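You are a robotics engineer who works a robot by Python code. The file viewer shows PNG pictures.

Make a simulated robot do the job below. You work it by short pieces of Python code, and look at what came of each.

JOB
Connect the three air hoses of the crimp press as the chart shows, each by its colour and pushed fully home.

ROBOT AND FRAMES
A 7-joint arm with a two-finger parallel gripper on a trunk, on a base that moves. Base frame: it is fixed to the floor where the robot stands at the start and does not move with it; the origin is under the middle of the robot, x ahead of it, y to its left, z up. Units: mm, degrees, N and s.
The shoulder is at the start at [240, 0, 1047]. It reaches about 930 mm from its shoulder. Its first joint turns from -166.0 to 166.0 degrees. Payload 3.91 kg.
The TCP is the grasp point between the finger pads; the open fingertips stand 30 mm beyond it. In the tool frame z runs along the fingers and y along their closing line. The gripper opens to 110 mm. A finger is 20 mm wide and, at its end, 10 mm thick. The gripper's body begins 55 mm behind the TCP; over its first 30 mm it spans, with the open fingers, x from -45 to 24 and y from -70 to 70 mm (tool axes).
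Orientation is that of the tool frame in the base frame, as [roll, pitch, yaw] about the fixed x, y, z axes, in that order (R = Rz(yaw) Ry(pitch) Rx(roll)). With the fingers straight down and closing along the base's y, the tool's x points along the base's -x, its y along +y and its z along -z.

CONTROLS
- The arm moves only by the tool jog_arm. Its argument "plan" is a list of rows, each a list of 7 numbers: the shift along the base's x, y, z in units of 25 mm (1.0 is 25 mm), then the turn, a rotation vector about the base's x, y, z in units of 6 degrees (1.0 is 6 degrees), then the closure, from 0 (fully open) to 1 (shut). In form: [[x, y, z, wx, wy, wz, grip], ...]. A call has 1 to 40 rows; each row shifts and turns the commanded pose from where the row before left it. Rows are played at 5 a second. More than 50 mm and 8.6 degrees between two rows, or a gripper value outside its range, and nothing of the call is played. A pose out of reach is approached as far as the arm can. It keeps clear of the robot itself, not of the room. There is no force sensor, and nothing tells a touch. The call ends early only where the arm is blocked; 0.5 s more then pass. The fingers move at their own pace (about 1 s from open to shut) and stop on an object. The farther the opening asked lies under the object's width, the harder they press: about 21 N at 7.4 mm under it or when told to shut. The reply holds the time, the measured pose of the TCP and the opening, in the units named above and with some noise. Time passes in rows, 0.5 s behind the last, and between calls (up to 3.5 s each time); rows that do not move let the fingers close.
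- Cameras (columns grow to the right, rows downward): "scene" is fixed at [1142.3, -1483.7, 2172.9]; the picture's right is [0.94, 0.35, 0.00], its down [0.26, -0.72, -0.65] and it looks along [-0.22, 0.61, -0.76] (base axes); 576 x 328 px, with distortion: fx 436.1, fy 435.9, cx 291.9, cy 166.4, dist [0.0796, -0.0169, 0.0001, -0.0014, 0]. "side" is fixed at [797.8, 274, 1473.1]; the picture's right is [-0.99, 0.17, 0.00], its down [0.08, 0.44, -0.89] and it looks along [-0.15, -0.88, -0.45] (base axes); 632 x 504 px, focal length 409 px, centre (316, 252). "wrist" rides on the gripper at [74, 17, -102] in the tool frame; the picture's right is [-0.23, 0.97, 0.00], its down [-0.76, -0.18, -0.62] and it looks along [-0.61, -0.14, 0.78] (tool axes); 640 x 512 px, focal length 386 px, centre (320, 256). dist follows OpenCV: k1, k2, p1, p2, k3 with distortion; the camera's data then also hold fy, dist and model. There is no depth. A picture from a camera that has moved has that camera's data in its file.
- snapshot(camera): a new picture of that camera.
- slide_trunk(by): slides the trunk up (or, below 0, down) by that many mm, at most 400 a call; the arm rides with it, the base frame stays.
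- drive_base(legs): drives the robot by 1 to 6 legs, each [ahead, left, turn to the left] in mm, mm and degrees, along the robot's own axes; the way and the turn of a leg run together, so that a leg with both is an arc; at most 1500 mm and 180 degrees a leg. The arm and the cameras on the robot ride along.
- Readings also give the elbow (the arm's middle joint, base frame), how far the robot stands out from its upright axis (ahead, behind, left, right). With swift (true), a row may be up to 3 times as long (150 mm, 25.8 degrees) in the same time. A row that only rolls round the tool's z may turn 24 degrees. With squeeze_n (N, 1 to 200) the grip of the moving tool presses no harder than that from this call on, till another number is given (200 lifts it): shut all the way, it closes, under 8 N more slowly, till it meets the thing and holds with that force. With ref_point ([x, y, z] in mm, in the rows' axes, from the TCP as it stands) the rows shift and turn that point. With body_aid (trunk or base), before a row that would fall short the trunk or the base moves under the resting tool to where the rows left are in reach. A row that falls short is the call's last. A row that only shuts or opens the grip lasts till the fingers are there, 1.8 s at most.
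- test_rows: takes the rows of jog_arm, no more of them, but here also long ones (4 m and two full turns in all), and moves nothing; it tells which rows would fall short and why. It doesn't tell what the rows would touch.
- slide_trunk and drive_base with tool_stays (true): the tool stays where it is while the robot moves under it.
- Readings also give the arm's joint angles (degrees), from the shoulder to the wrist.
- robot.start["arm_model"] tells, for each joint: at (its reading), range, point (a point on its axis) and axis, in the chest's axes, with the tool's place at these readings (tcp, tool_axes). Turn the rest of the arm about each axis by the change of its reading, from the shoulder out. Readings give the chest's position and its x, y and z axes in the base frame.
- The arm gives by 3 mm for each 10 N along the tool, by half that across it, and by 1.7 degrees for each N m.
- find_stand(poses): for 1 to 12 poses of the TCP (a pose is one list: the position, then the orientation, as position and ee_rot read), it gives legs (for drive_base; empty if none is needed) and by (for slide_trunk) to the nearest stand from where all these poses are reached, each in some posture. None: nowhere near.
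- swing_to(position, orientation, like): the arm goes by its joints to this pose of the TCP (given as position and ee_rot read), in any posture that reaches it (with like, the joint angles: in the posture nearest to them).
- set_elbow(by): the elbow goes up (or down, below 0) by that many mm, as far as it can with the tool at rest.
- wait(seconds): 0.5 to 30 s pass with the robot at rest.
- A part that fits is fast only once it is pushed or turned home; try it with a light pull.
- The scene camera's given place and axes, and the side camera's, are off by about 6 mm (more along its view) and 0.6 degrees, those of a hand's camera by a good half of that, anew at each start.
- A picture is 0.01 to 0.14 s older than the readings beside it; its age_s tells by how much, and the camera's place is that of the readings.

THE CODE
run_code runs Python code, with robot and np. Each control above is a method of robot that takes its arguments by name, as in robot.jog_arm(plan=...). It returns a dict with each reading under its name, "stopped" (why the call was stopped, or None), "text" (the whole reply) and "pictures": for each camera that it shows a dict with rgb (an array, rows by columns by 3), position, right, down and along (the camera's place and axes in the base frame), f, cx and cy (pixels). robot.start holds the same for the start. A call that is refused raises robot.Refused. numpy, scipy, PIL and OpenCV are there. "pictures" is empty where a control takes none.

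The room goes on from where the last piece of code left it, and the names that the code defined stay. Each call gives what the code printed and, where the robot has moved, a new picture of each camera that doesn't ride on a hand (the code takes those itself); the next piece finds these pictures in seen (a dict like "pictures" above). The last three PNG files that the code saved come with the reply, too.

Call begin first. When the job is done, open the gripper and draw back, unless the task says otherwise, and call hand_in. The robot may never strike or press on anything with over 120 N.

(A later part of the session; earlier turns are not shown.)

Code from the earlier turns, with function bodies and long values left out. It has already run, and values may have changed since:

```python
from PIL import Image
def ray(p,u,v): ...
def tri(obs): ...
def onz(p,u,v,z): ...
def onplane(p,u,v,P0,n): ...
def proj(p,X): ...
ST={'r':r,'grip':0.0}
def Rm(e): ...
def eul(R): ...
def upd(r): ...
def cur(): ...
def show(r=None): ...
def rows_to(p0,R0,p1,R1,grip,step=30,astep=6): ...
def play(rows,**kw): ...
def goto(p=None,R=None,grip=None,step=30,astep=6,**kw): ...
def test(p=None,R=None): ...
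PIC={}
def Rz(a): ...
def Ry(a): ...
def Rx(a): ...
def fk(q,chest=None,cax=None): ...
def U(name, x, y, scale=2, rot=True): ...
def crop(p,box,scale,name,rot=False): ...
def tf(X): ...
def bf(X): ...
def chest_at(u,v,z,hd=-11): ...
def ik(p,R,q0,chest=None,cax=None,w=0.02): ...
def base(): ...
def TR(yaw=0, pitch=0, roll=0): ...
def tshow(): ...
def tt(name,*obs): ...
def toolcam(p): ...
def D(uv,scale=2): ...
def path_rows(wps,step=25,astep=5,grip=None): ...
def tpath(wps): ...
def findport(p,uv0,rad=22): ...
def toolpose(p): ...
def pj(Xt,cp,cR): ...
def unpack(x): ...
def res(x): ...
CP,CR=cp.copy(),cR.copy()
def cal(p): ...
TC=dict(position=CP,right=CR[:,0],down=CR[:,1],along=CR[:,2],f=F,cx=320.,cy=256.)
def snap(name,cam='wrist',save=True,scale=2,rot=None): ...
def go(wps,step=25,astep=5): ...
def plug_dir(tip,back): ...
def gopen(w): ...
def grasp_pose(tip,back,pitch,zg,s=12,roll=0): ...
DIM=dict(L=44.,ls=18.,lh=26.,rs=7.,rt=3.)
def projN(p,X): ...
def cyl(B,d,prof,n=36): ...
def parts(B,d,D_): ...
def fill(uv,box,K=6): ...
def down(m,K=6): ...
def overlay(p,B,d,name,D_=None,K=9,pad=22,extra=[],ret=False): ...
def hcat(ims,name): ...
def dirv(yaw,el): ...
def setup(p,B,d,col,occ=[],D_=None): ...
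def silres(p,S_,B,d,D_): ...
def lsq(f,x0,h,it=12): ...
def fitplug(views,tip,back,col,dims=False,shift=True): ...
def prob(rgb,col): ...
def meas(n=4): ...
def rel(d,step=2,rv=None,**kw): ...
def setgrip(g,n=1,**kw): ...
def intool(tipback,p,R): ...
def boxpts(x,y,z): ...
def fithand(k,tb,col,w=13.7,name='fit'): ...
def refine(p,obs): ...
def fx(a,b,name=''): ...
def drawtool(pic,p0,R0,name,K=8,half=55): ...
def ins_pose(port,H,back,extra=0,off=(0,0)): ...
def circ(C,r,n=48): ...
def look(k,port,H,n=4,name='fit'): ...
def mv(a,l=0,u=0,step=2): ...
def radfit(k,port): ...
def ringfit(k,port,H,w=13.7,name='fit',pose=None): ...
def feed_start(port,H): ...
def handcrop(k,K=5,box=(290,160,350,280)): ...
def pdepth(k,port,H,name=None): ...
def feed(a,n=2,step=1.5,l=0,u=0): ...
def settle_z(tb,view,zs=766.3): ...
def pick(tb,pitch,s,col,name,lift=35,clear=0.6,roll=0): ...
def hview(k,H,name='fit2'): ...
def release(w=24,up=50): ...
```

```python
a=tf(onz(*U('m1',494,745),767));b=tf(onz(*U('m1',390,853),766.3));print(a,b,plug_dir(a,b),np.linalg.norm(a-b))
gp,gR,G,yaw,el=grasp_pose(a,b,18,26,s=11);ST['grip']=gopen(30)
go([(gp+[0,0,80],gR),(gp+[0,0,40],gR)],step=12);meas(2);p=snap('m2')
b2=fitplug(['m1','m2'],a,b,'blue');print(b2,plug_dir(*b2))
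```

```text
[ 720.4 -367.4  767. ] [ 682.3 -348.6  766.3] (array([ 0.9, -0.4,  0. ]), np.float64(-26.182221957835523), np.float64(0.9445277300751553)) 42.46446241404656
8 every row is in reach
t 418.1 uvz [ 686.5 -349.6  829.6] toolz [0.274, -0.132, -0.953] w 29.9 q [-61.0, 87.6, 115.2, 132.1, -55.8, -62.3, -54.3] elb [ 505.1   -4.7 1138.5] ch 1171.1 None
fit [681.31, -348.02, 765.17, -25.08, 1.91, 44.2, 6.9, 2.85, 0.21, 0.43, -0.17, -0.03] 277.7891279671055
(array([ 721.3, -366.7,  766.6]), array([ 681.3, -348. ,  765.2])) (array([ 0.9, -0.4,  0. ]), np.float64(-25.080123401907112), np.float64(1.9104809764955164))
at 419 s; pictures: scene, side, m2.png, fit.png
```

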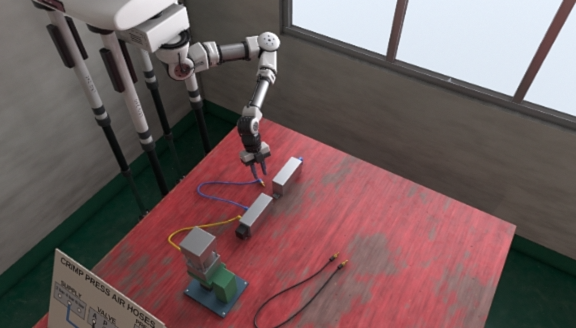

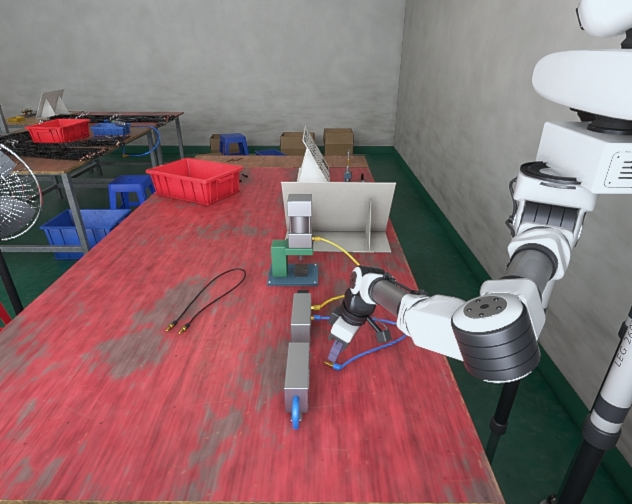

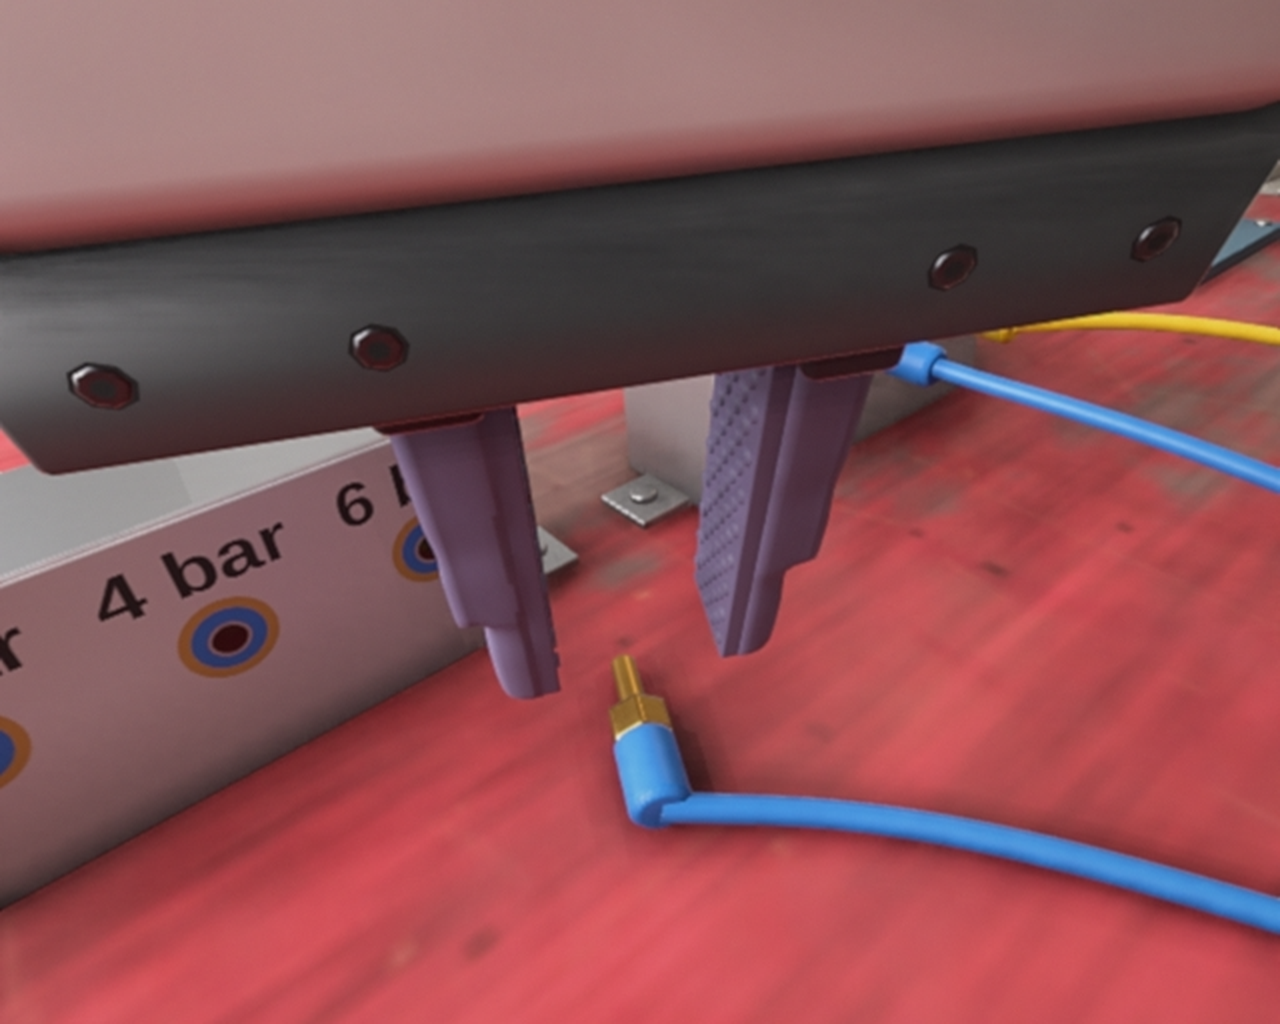

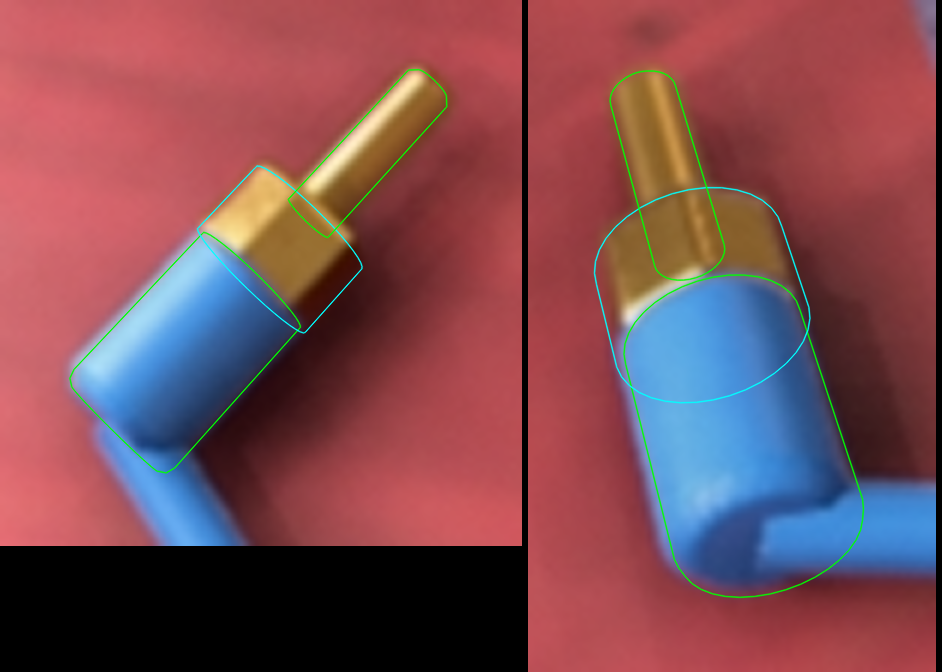

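```python
tipw=b2[0];b2=(np.r_[tipw[:2],766.6],np.r_[tipw[:2],766.6]-44.2*dirv(-26.2,0.3))
hcat([overlay(PIC[k],bf(b2[1]),bf(dirv(-26.2,0.3)),'',K=6,pad=12,ret=True) for k in('m1','m2')],'fit2')
H=pick(b2,18,11.5,'blue','m3',clear=0.4)
```

```text
zg 25.9 [ 684.8 -348.8  791.1]
[ 685.9 -349.4  790.5]
t 424.6 uvz [ 685.7 -350.1  792.4] toolz [0.275, -0.134, -0.952] w 13.7 q [-60.7, 83.5, 119.6, 129.1, -50.3, -60.7, -53.8] elb [ 505.4   -4.  1110.5] ch 1171.1 None
pre [array([-29.5,   0.9,  36.6]), array([12.6,  0.7, 23.3])]
hand [14.06, -1.77, 23.6, 177.24, 12.95] tip [-28.96, 0.3, 33.5] 311.5
at 427 s; pictures: scene, side, fit2.png, m3.png, fit.png
```

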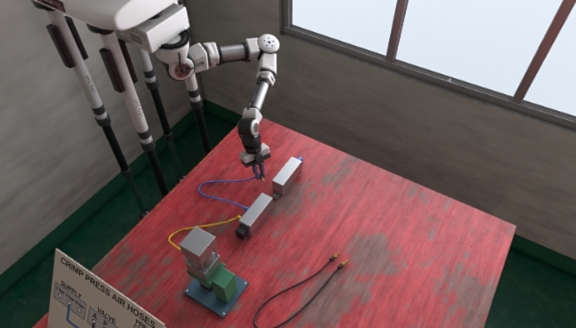

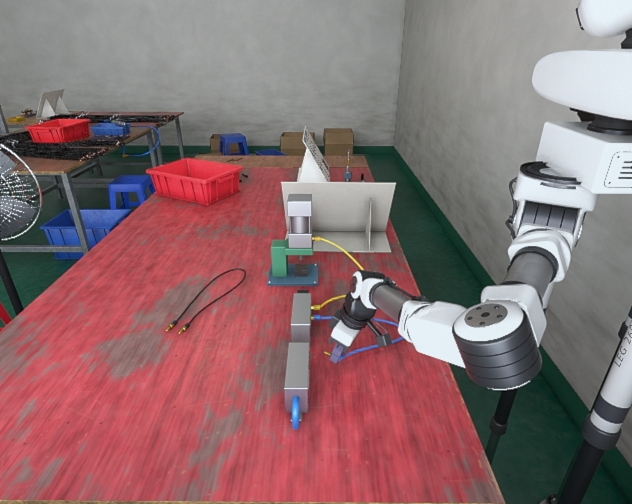

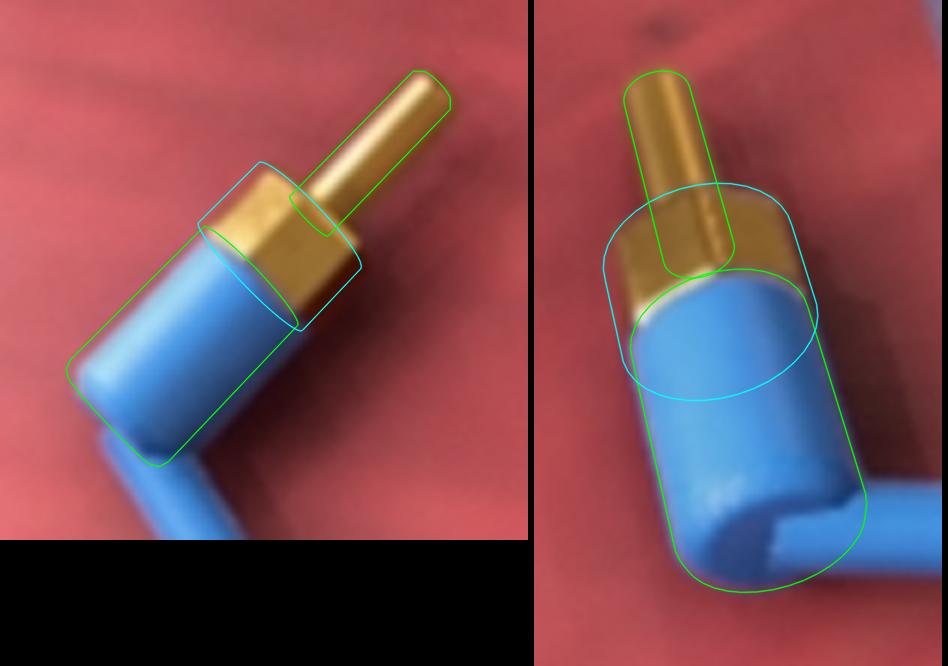

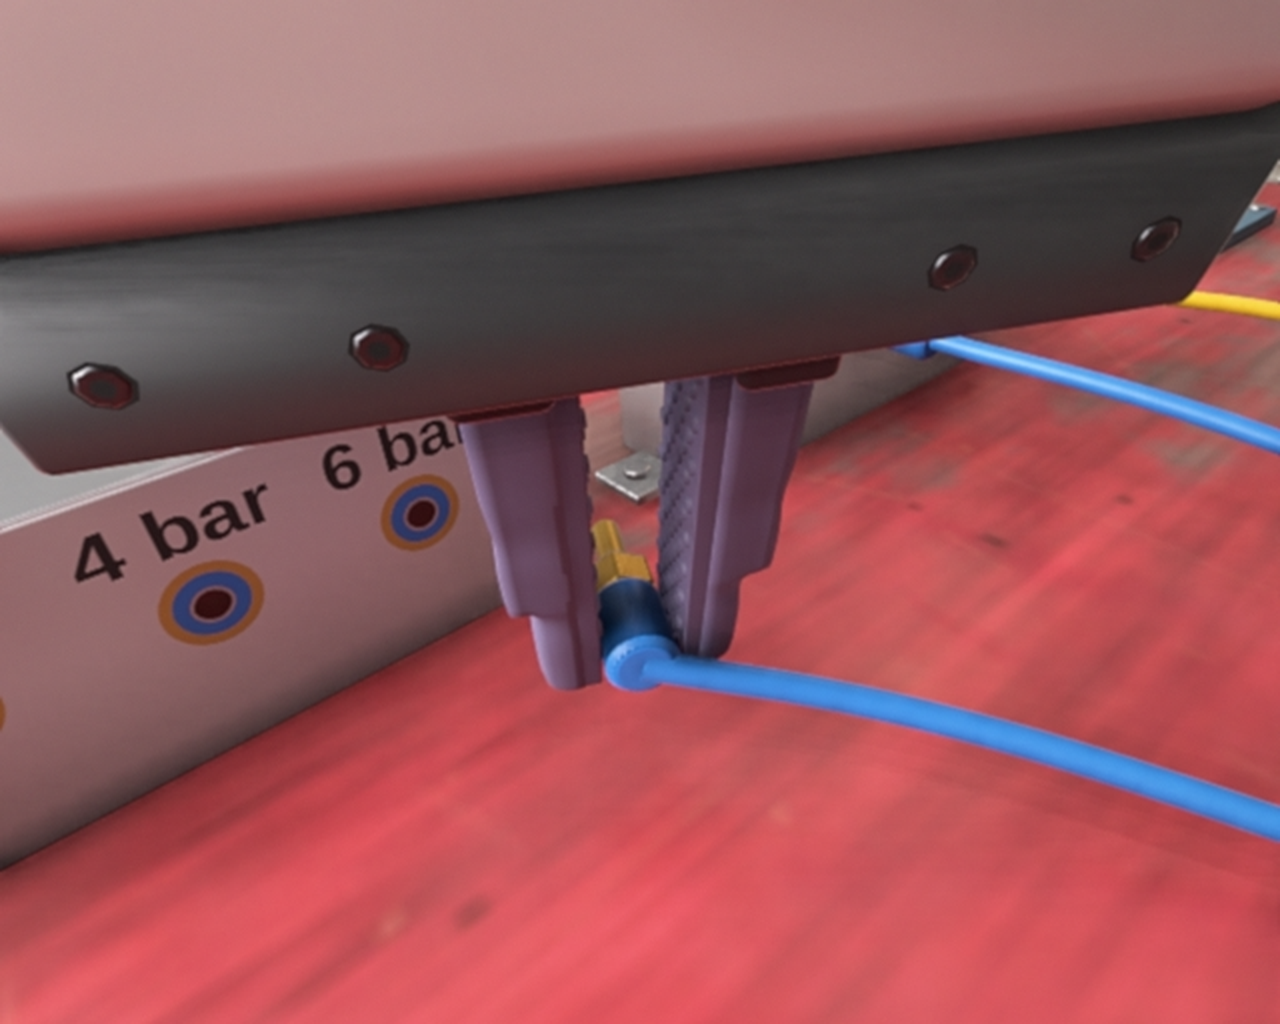

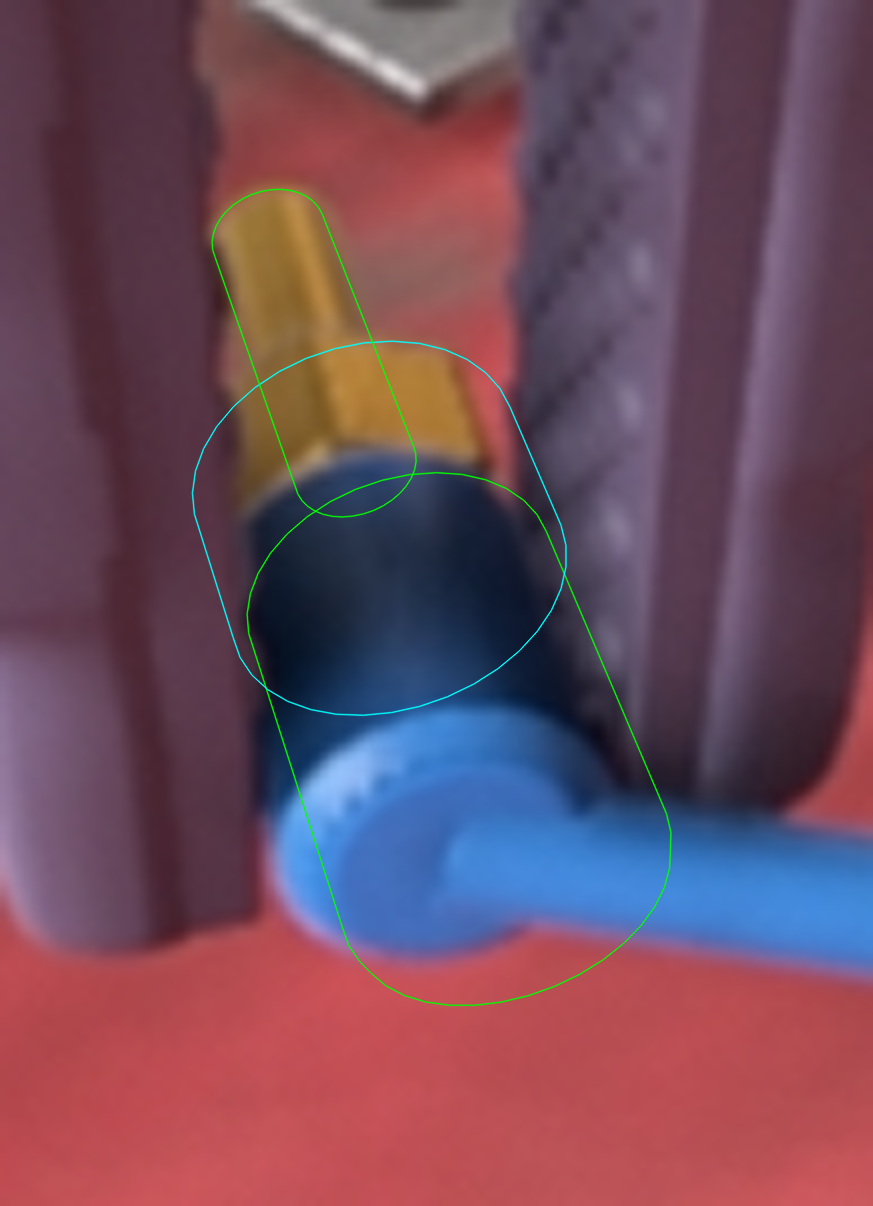

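```python
def fithand(k,tb,col,w=13.7,name='fit',hose=None):
    c=dict(TC,rgb=PIC[k]['rgb']);d,yaw,el=plug_dir(*tb);yaw%=360;B0=np.array(tb[1]);rayd=(B0-CP)/np.linalg.norm(B0-CP)
    x=np.r_[B0[0],0.2,B0[2],180,el];occ=[boxpts([-10,10],[w/2-.3,w/2+10],[-50,30.5])]
    if hose is not None: occ.append(cyl(B0,np.array(hose)/np.linalg.norm(hose),[(0,5),(40,8)]))
    for rep in range(3):
        S_=setup(c,x[:3],dirv(*x[3:5]),col,occ)
        f=lambda x: np.r_[silres(c,S_,x[:3],dirv(*x[3:5]),DIM),(x[:3]-B0)@rayd*3,(x[3]-180)*1.5]
        x,cst=lsq(f,x,[.15,.15,.15,.4,.4])
    d=dirv(*x[3:5]);print('hand',np.round(x,2).tolist(),'tip',np.round(x[:3]+d*DIM['L'],2).tolist(),round(cst,1))
    if name: overlay(c,x[:3],d,name,K=8,pad=12)
    return [x[:3]+d*DIM['L'],x[:3]]
H=fithand('m3',[np.array([-29.9,0.3,35.7]),np.array([12.3,0.3,22.5])],'blue',hose=(0.35,-0.93,0),name='fit2')
pp,R=ins_pose('4',H,45)
go([(pp+[0,0,15],R),(pp,R)],step=10);meas(2)
pp,R=ins_pose('4',H,16,off=(2,-1));goto(pp,R,step=5);tshow()
e=look('n1','4',H,n=2)
```

```text
hand [11.48, 0.25, 22.09, 180.26, 17.83] tip [-30.6, 0.06, 35.62] 115.7
5 every row is in reach
t 429.6 uvz [ 672.6 -291.8  823.4] toolz [0.312, 0.002, -0.95] w 13.7 q [-70.1, 83.7, 115.0, 135.8, -49.4, -72.0, -74.9] elb [ 455.8   24.7 1106.6] ch 1163.8 None
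t 431.7 uvz [ 701.4 -290.9  821.8] toolz [0.302, -0.002, -0.953] w 13.7 q [-67.9, 83.4, 112.8, 130.7, -52.7, -70.9, -71.6] elb [ 469.7   14.3 1109.4] ch 1163.8 None
port seen off [-0.56, -1.16] | port-tip: ahead 16.11 left -1.21 up 0.39 | plug yaw 0.4 el -0.2 cost 0.73
at 432 s; pictures: scene, side, fit2.png, fit.png
```

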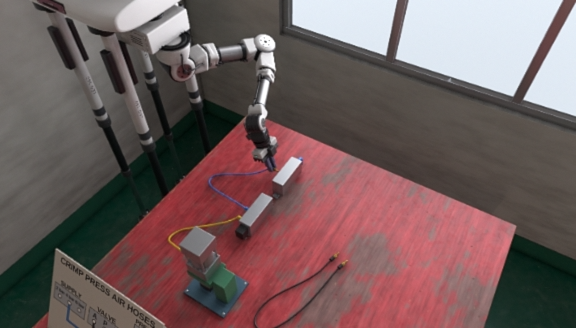

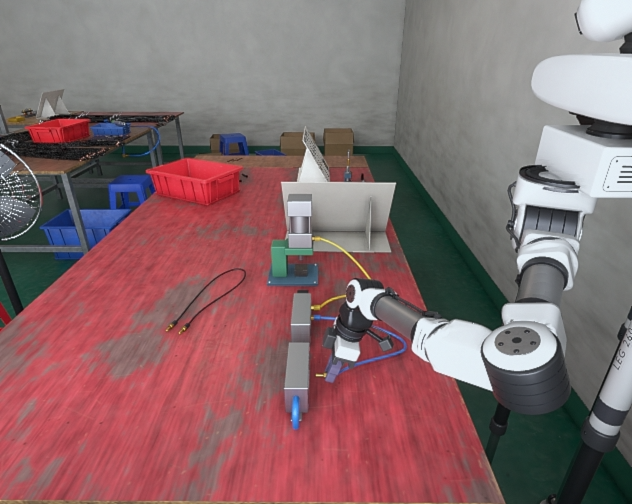

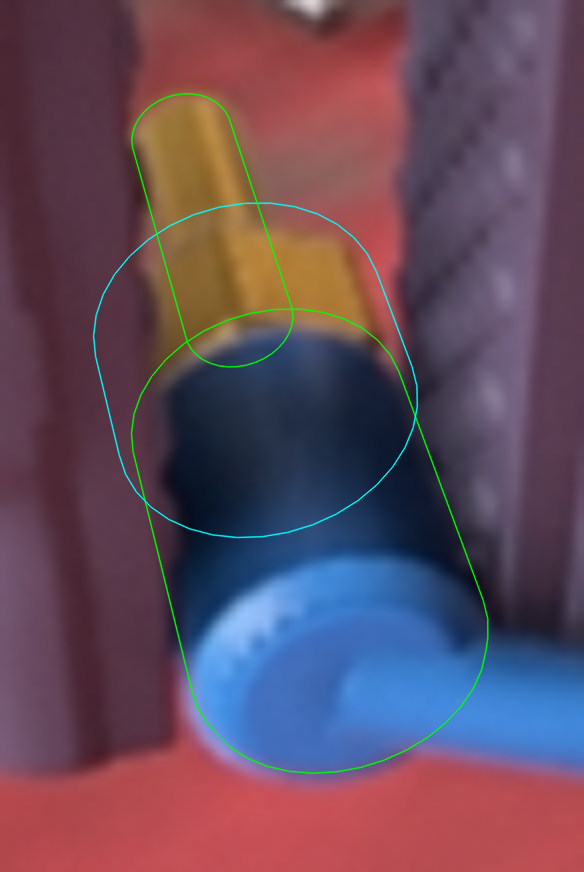

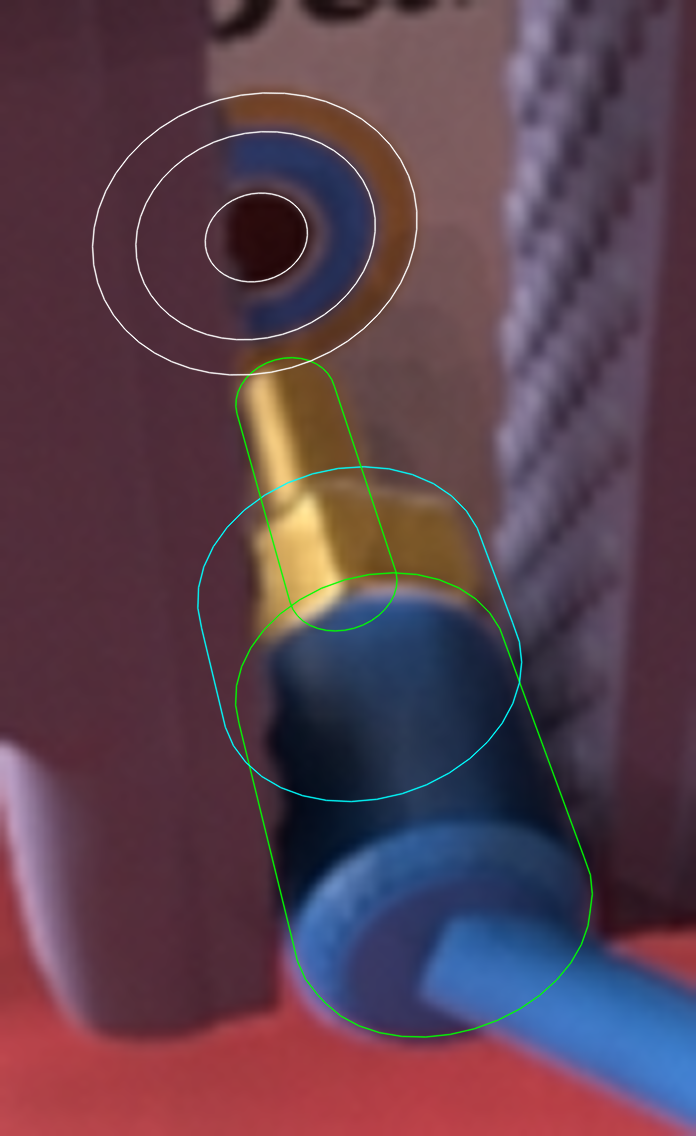

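```python
mv(e[0]-4.5,e[1],e[2],step=3)
e=look('n2','4',H,n=2)
mv(0,e[1],e[2]*0.7)
feed_start('4',H)
for a in (4,3,3):
    dp,lag=feed(a)
    if lag>3.2: break
Image.fromarray(PIC['n2']['rgb']).rotate(180).save('n2.png')
```

```text
port seen off [0.51, 0.01] | port-tip: ahead 4.58 left -0.29 up -0.70 | plug yaw 0.5 el -0.2 cost 1.04
cmd 4.0 depth 0.1 (pic -2.2, lat -0.0) lag -0.8 left -0.3 up -1.7 rot [0.0, -0.0, -0.02] w 13.7
cmd 7.0 depth 1.3 (pic 0.1, lat -0.2) lag 1.0 left -1.5 up 1.0 rot [-0.1, 0.3, -0.05] w 13.7
cmd 10.0 depth 5.4 (pic 5.1, lat -0.4) lag -0.0 left -0.6 up -0.0 rot [0.39, -0.29, 0.1] w 13.7
at 440 s; pictures: scene, side, fit.png, feed.png, n2.png
```

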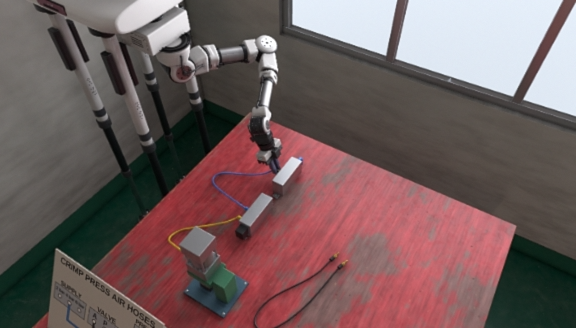

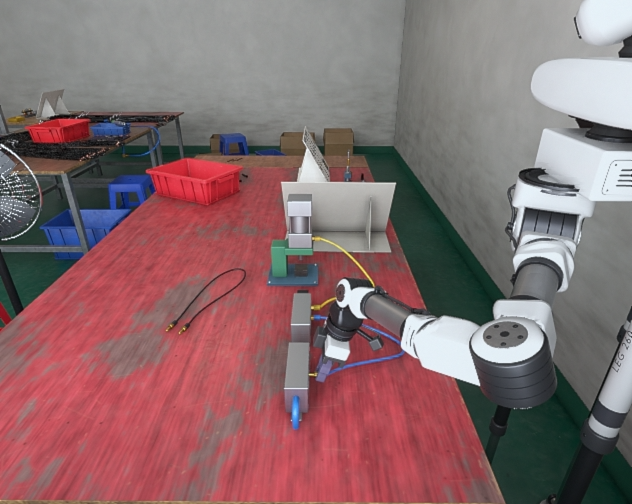

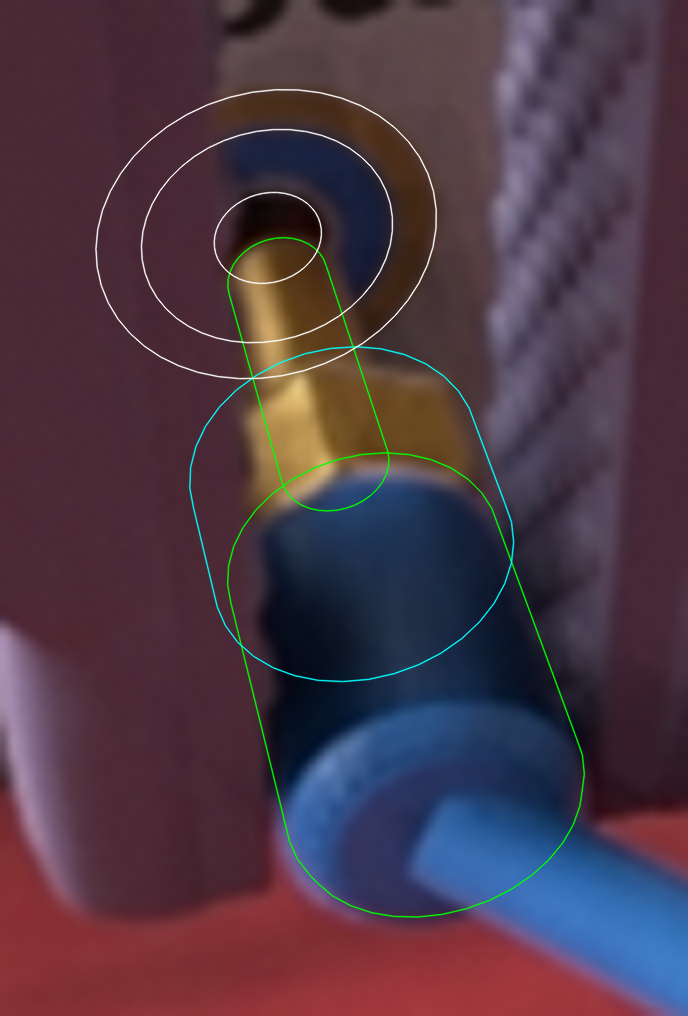

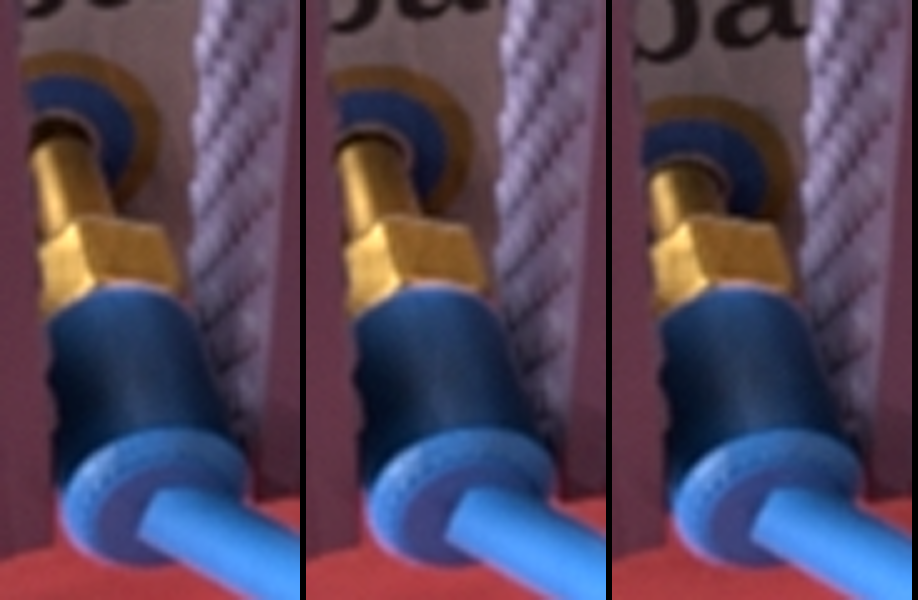

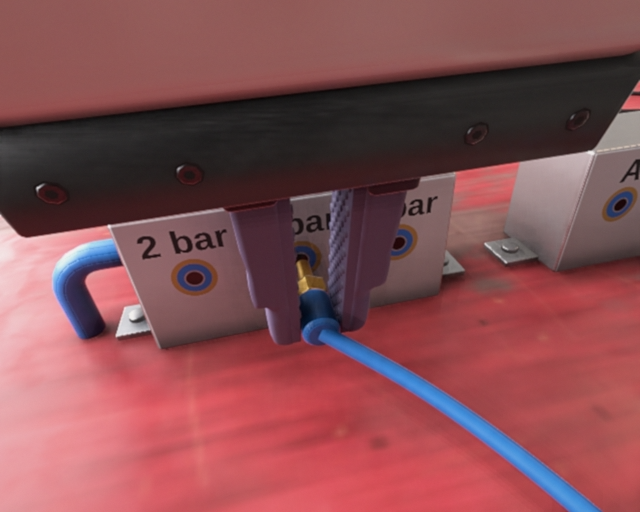

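```python
feed(4,u=0.4)
for a in (4,3,3,2,1.5,1.5):
    dp,lag=feed(a)
    if lag>9: break
```

```text
cmd 14.0 depth 8.1 (pic 8.6, lat -0.4) lag 1.3 left -0.5 up 0.3 rot [0.33, 0.01, 0.19] w 13.7
cmd 18.0 depth 11.9 (pic 11.5, lat -0.3) lag 1.5 left -0.5 up 1.6 rot [0.43, 0.21, 0.22] w 13.7
cmd 21.0 depth 12.5 (pic 12.8, lat -0.3) lag 3.8 left -0.1 up 1.1 rot [0.47, 0.41, 0.23] w 13.7
cmd 24.0 depth 13.5 (pic 13.5, lat -0.1) lag 5.9 left -0.4 up 0.8 rot [0.61, 0.66, 0.27] w 13.7
cmd 26.0 depth 17.0 (pic 17.1, lat -0.1) lag 4.4 left -0.9 up 1.3 rot [0.52, 0.51, 0.19] w 13.7
cmd 27.5 depth 18.1 (pic 15.4, lat -1.8) lag 4.7 left -0.6 up 0.8 rot [0.47, 0.71, 0.23] w 13.7
cmd 29.0 depth 18.2 (pic 15.5, lat -1.8) lag 6.2 left -0.7 up 0.9 rot [0.47, 0.81, 0.23] w 13.7
at 449 s; pictures: scene, side, feed.png
```

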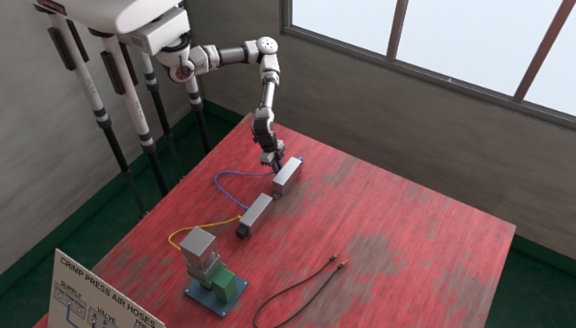

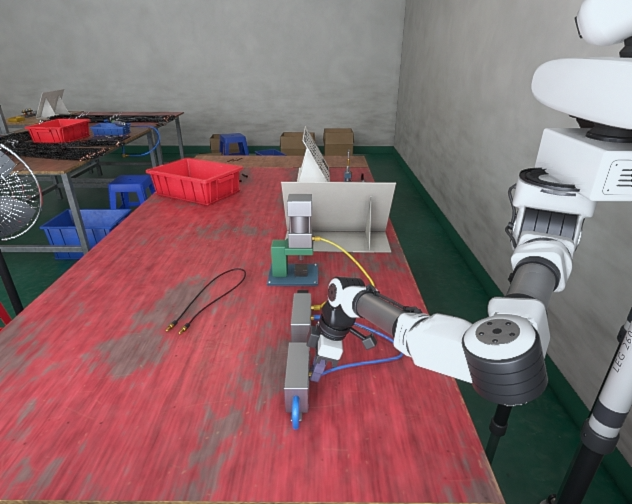

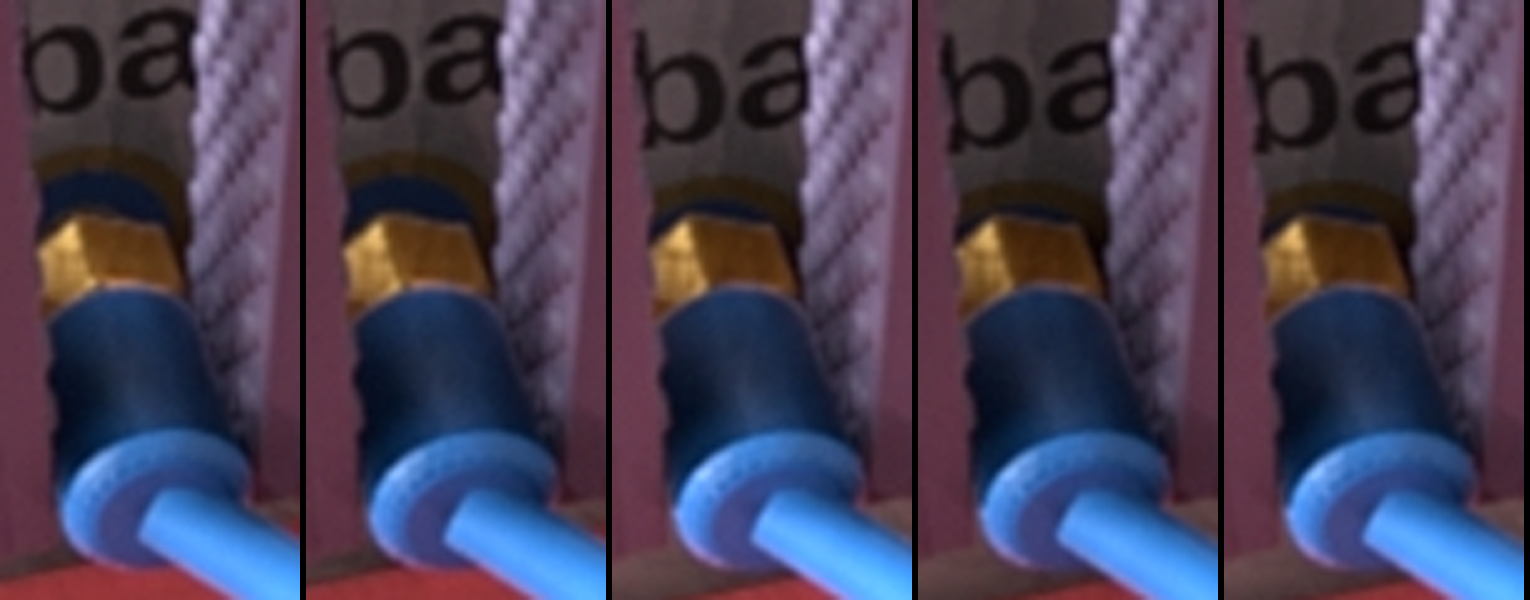

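```python
for a in (1.5,-7.7,-3.5,9,-5.5):
    dp,lag=feed(a,step=2.5)
if dp>17: 
    release();p=snap('n3')
```

```text
cmd 30.5 depth 18.2 (pic 15.4, lat -1.7) lag 7.6 left -0.6 up 0.8 rot [0.56, 1.01, 0.21] w 13.7
cmd 22.8 depth 18.2 (pic 15.6, lat -1.8) lag -0.1 left -0.6 up 1.0 rot [0.57, 0.26, 0.26] w 13.7
cmd 19.3 depth 18.2 (pic 15.5, lat -1.9) lag -3.5 left -0.6 up 1.3 rot [0.53, -0.49, 0.25] w 13.7
cmd 28.3 depth 18.2 (pic 15.9, lat -1.7) lag 5.4 left -0.7 up 1.1 rot [0.52, 0.66, 0.24] w 13.7
cmd 22.8 depth 18.2 (pic 18.0, lat 0.2) lag -0.1 left -0.6 up 1.1 rot [0.62, 0.21, 0.28] w 13.7
t 457.5 uvz [ 717.1 -291.8  871.3] toolz [0.304, 0.003, -0.953] w 23.9 q [-66.8, 87.7, 105.2, 131.3, -61.3, -73.5, -70.1] elb [ 480.    15.6 1137.7] ch 1158.8 None
at 458 s; pictures: scene, side, feed.png, n3.png
```

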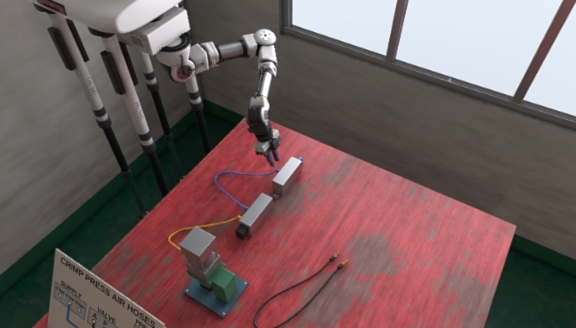

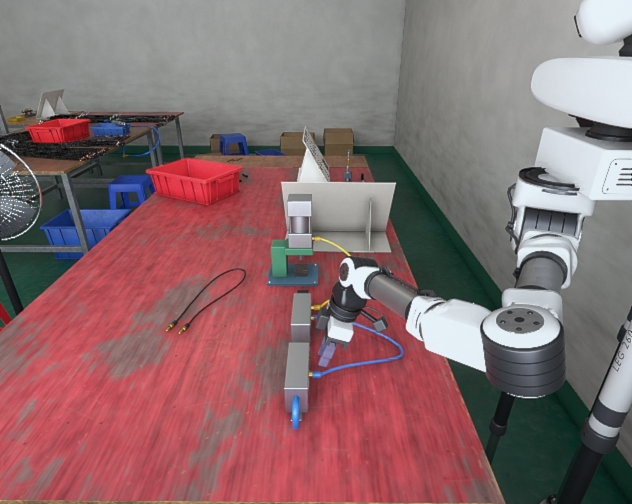

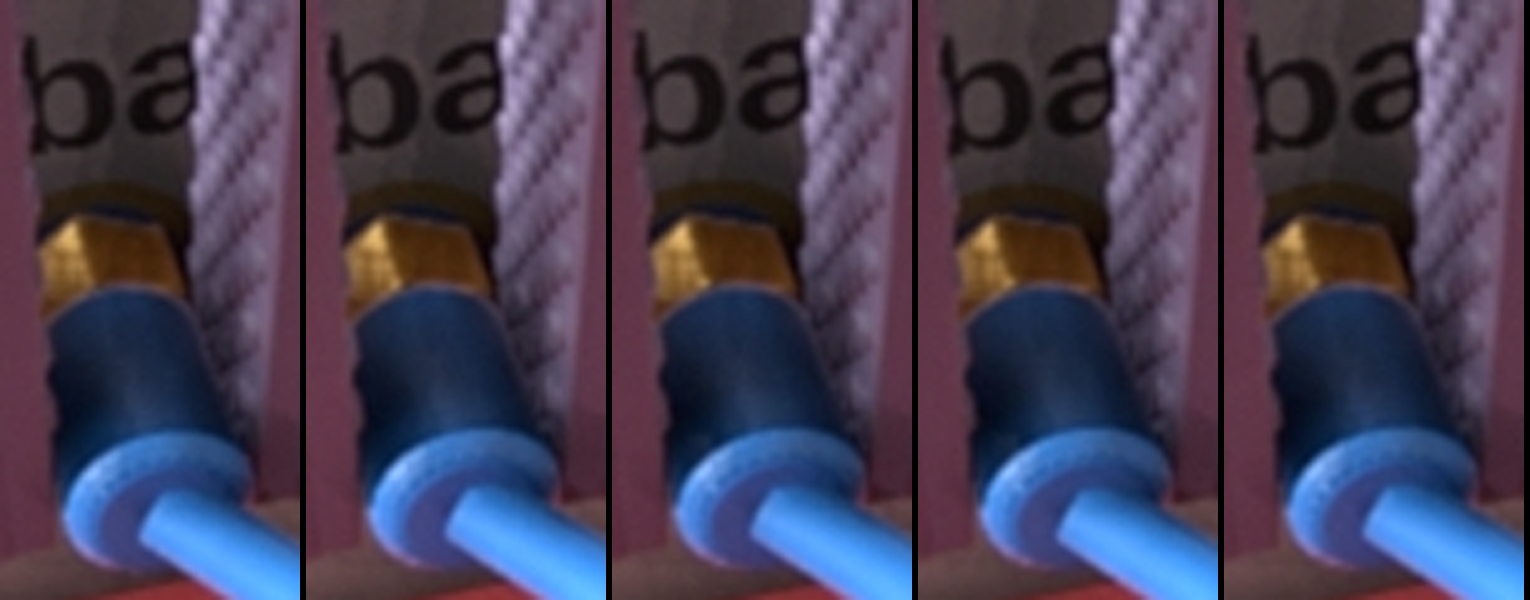

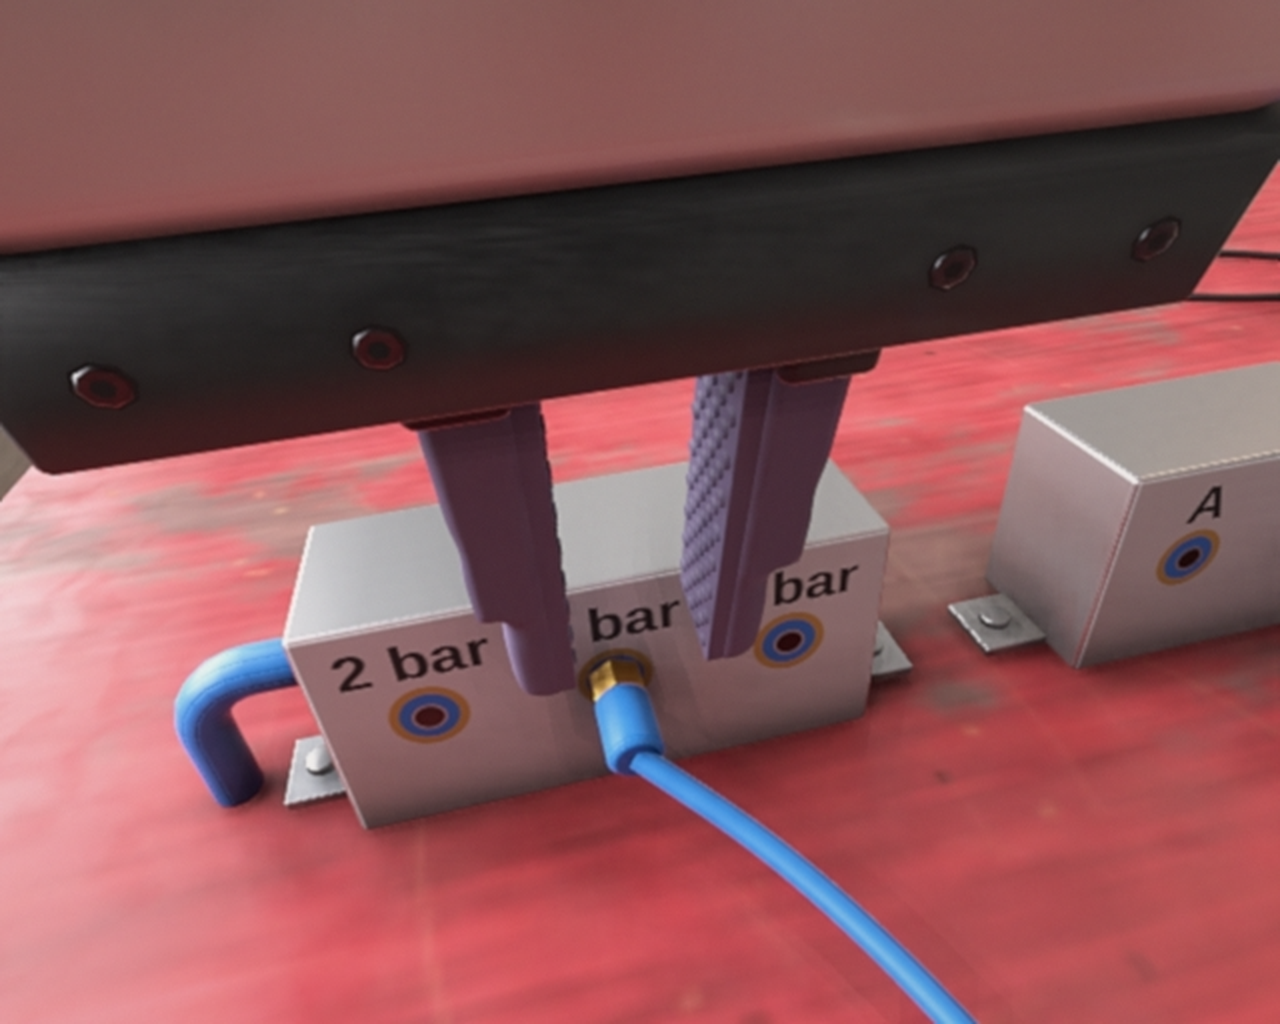

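```python
ST['grip']=gopen(34)
go([(bf([740,-300,1000]),TR(10,20)),(bf([900,-300,1000]),TR(35,25))],step=20)
r=upd(robot.drive_base(legs=[[0,-250,0]]));print(base(),r['stopped']);tshow()
go([(bf([980,-590,930]),TR(30,20))],step=20);meas(2);p=snap('o1')
for a in [(620,467),(712,481),(800,487),(885,498),(1010,531),(1140,566),(1278,604),(640,418),(728,429),(905,437),(1085,447),(1278,463)]: print(a,tf(onz(*U('f1',*a),763)))
for a in [(760,527),(830,532),(878,522),(890,478),(840,455),(740,442)]: print(a,tf(onz(*U('b2',*a),763)))
```

```text
7 every row is in reach
t 461.0 uvz [ 897.5 -300.   999.9] toolz [0.34, 0.243, -0.908] w 33.7 q [-43.5, 97.4, 91.4, 97.8, -72.4, -87.7, -89.9] elb [ 586.6  -81.1 1195.2] ch 1150.8 None
(array([  68.2, -549.9]), -10.7) None
t 463.4 uvz [ 899.1 -554.5 1000.6] toolz [0.342, 0.243, -0.908] w 33.7 q [-43.6, 97.5, 91.3, 97.8, -72.3, -87.6, -89.8] elb [ 589.6 -333.7 1195.4] ch 1150.7 None
3 every row is in reach
t 465.0 uvz [ 979.  -589.6  930.1] toolz [0.295, 0.173, -0.94] w 33.7 q [-30.1, 90.3, 94.4, 73.6, -72.2, -80.7, -75.8] elb [ 635.8 -403.9 1147.9] ch 1149.0 None
(620, 467) [1124.1 -474.9  763. ]
(712, 481) [1109.5 -516.7  763. ]
(800, 487) [1101.4 -555.4  763. ]
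(885, 498) [1090.4 -590.7  763. ]
(1010, 531) [1064.9 -635.4  763. ]
(1140, 566) [1040.9 -676.8  763. ]
(1278, 604) [1017.8 -715.8  763. ]
(640, 418) [1163.5 -486.1  763. ]
(728, 429) [1149.2 -529.2  763. ]
(905, 437) [1133.7 -612.6  763. ]
(1085, 447) [1117.5 -691.9  763. ]
(1278, 463) [1097.5 -769.1  763. ]
(760, 527) [1010.9 -722.3  763. ]
(830, 532) [ 993.5 -775.1  763. ]
(878, 522) [ 994.3 -816.6  763. ]
(890, 478) [1035.9 -845.9  763. ]
(840, 455) [1070.3 -814.9  763. ]
(740, 442) [1104.8 -735.3  763. ]
at 465 s; pictures: scene, side, o1.png
```

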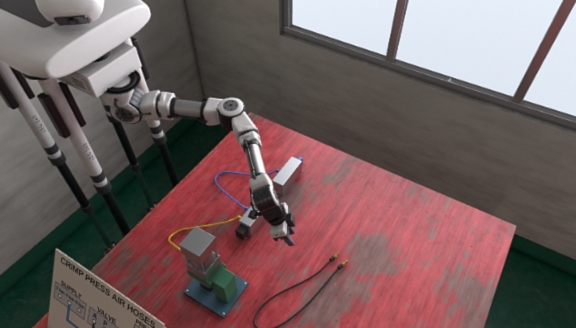

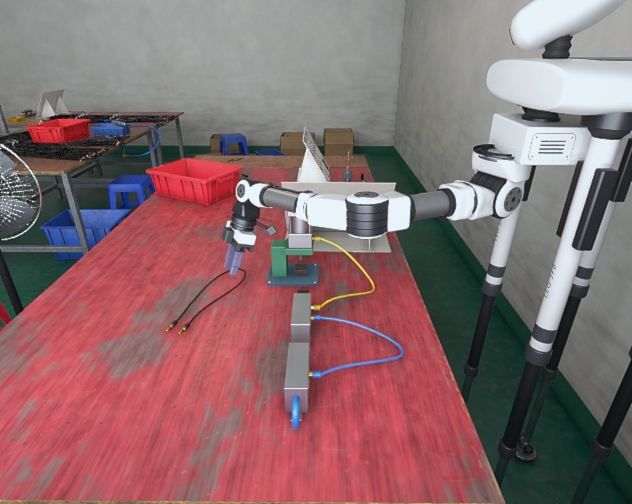

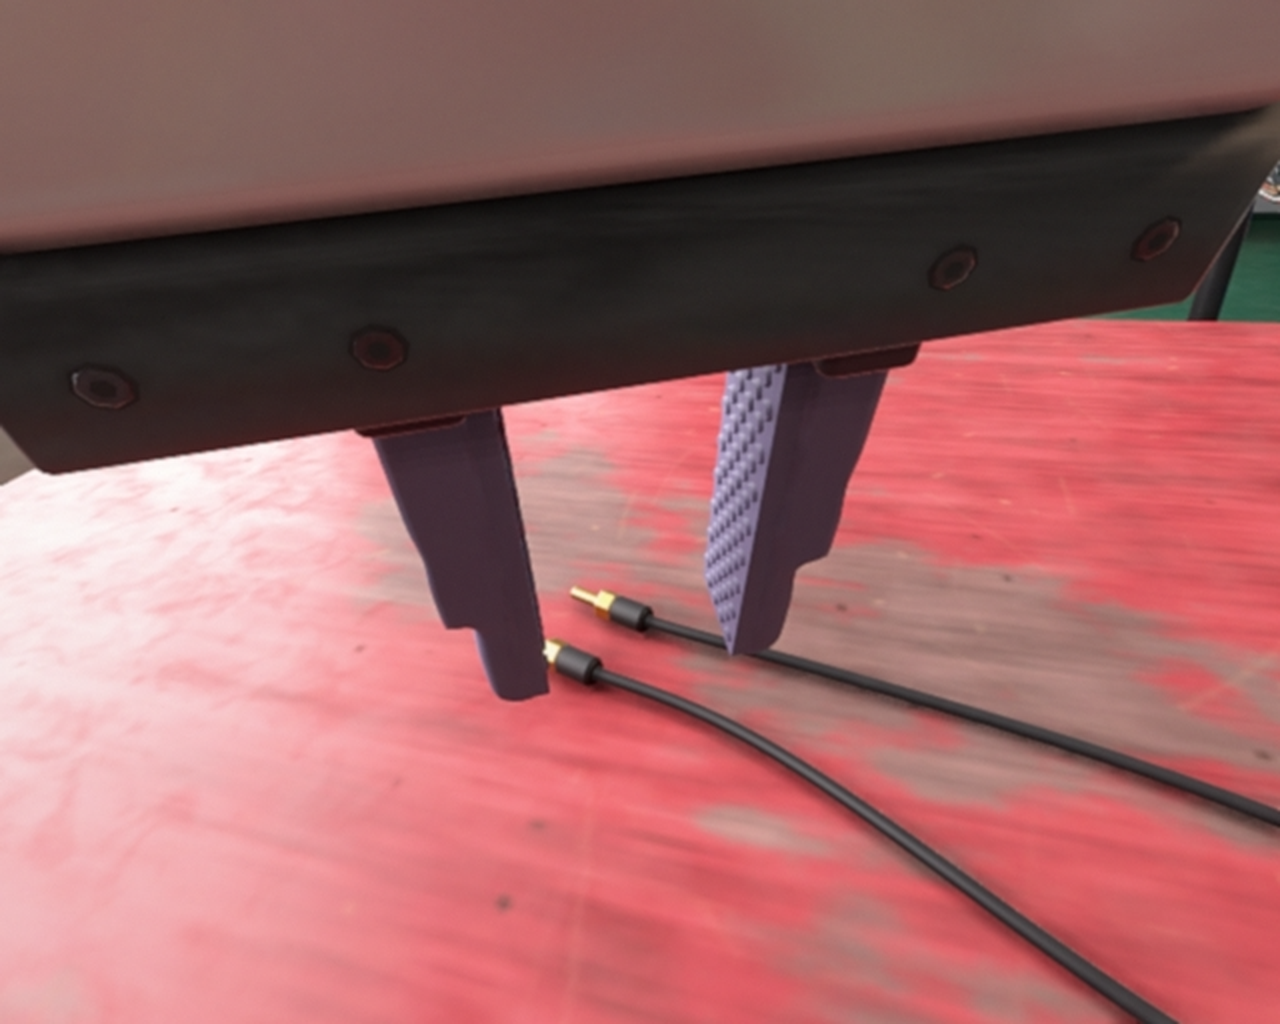

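```python
for a in [(700,712),(800,770),(900,838),(1000,908)]: print(a,tf(onz(*U('o1',*a),762.3)))
r=upd(robot.slide_trunk(by=-115,tool_stays=True));tshow()
HG=np.array([1072,-622,762.3]);gR=TR(50,28)
gp=bf(HG)-gR@np.array([5,0,29]);print(tf(gp))
tpath([(gp+[0,0,40],gR),(gp,gR)])
go([(gp+bf([-20,10,80]),gR),(gp+[0,0,35],gR)],step=12);meas(2);p=snap('o2')
```

```text
(700, 712) [1098.6 -564.9  762.3]
(800, 770) [1079.3 -608.5  762.3]
(900, 838) [1059.2 -645.1  762.3]
(1000, 908) [1041.8 -675.4  762.3]
t 467.6 uvz [ 979.1 -589.   931.3] toolz [0.295, 0.173, -0.94] w 33.7 q [-29.9, 98.9, 88.4, 72.1, -78.9, -88.3, -72.3] elb [ 629.8 -405.5 1092.3] ch 1035.9 None
[1066.1 -629.   790.3]
5 every row is in reach
5 every row is in reach
t 470.7 uvz [1066.9 -630.   823.8] toolz [0.301, 0.362, -0.882] w 33.7 q [-2.2, 88.6, 94.8, 28.7, -66.0, -80.5, -79.5] elb [ 666.9 -575.1 1024.8] ch 1036.3 None
at 471 s; pictures: scene, side, o2.png
```

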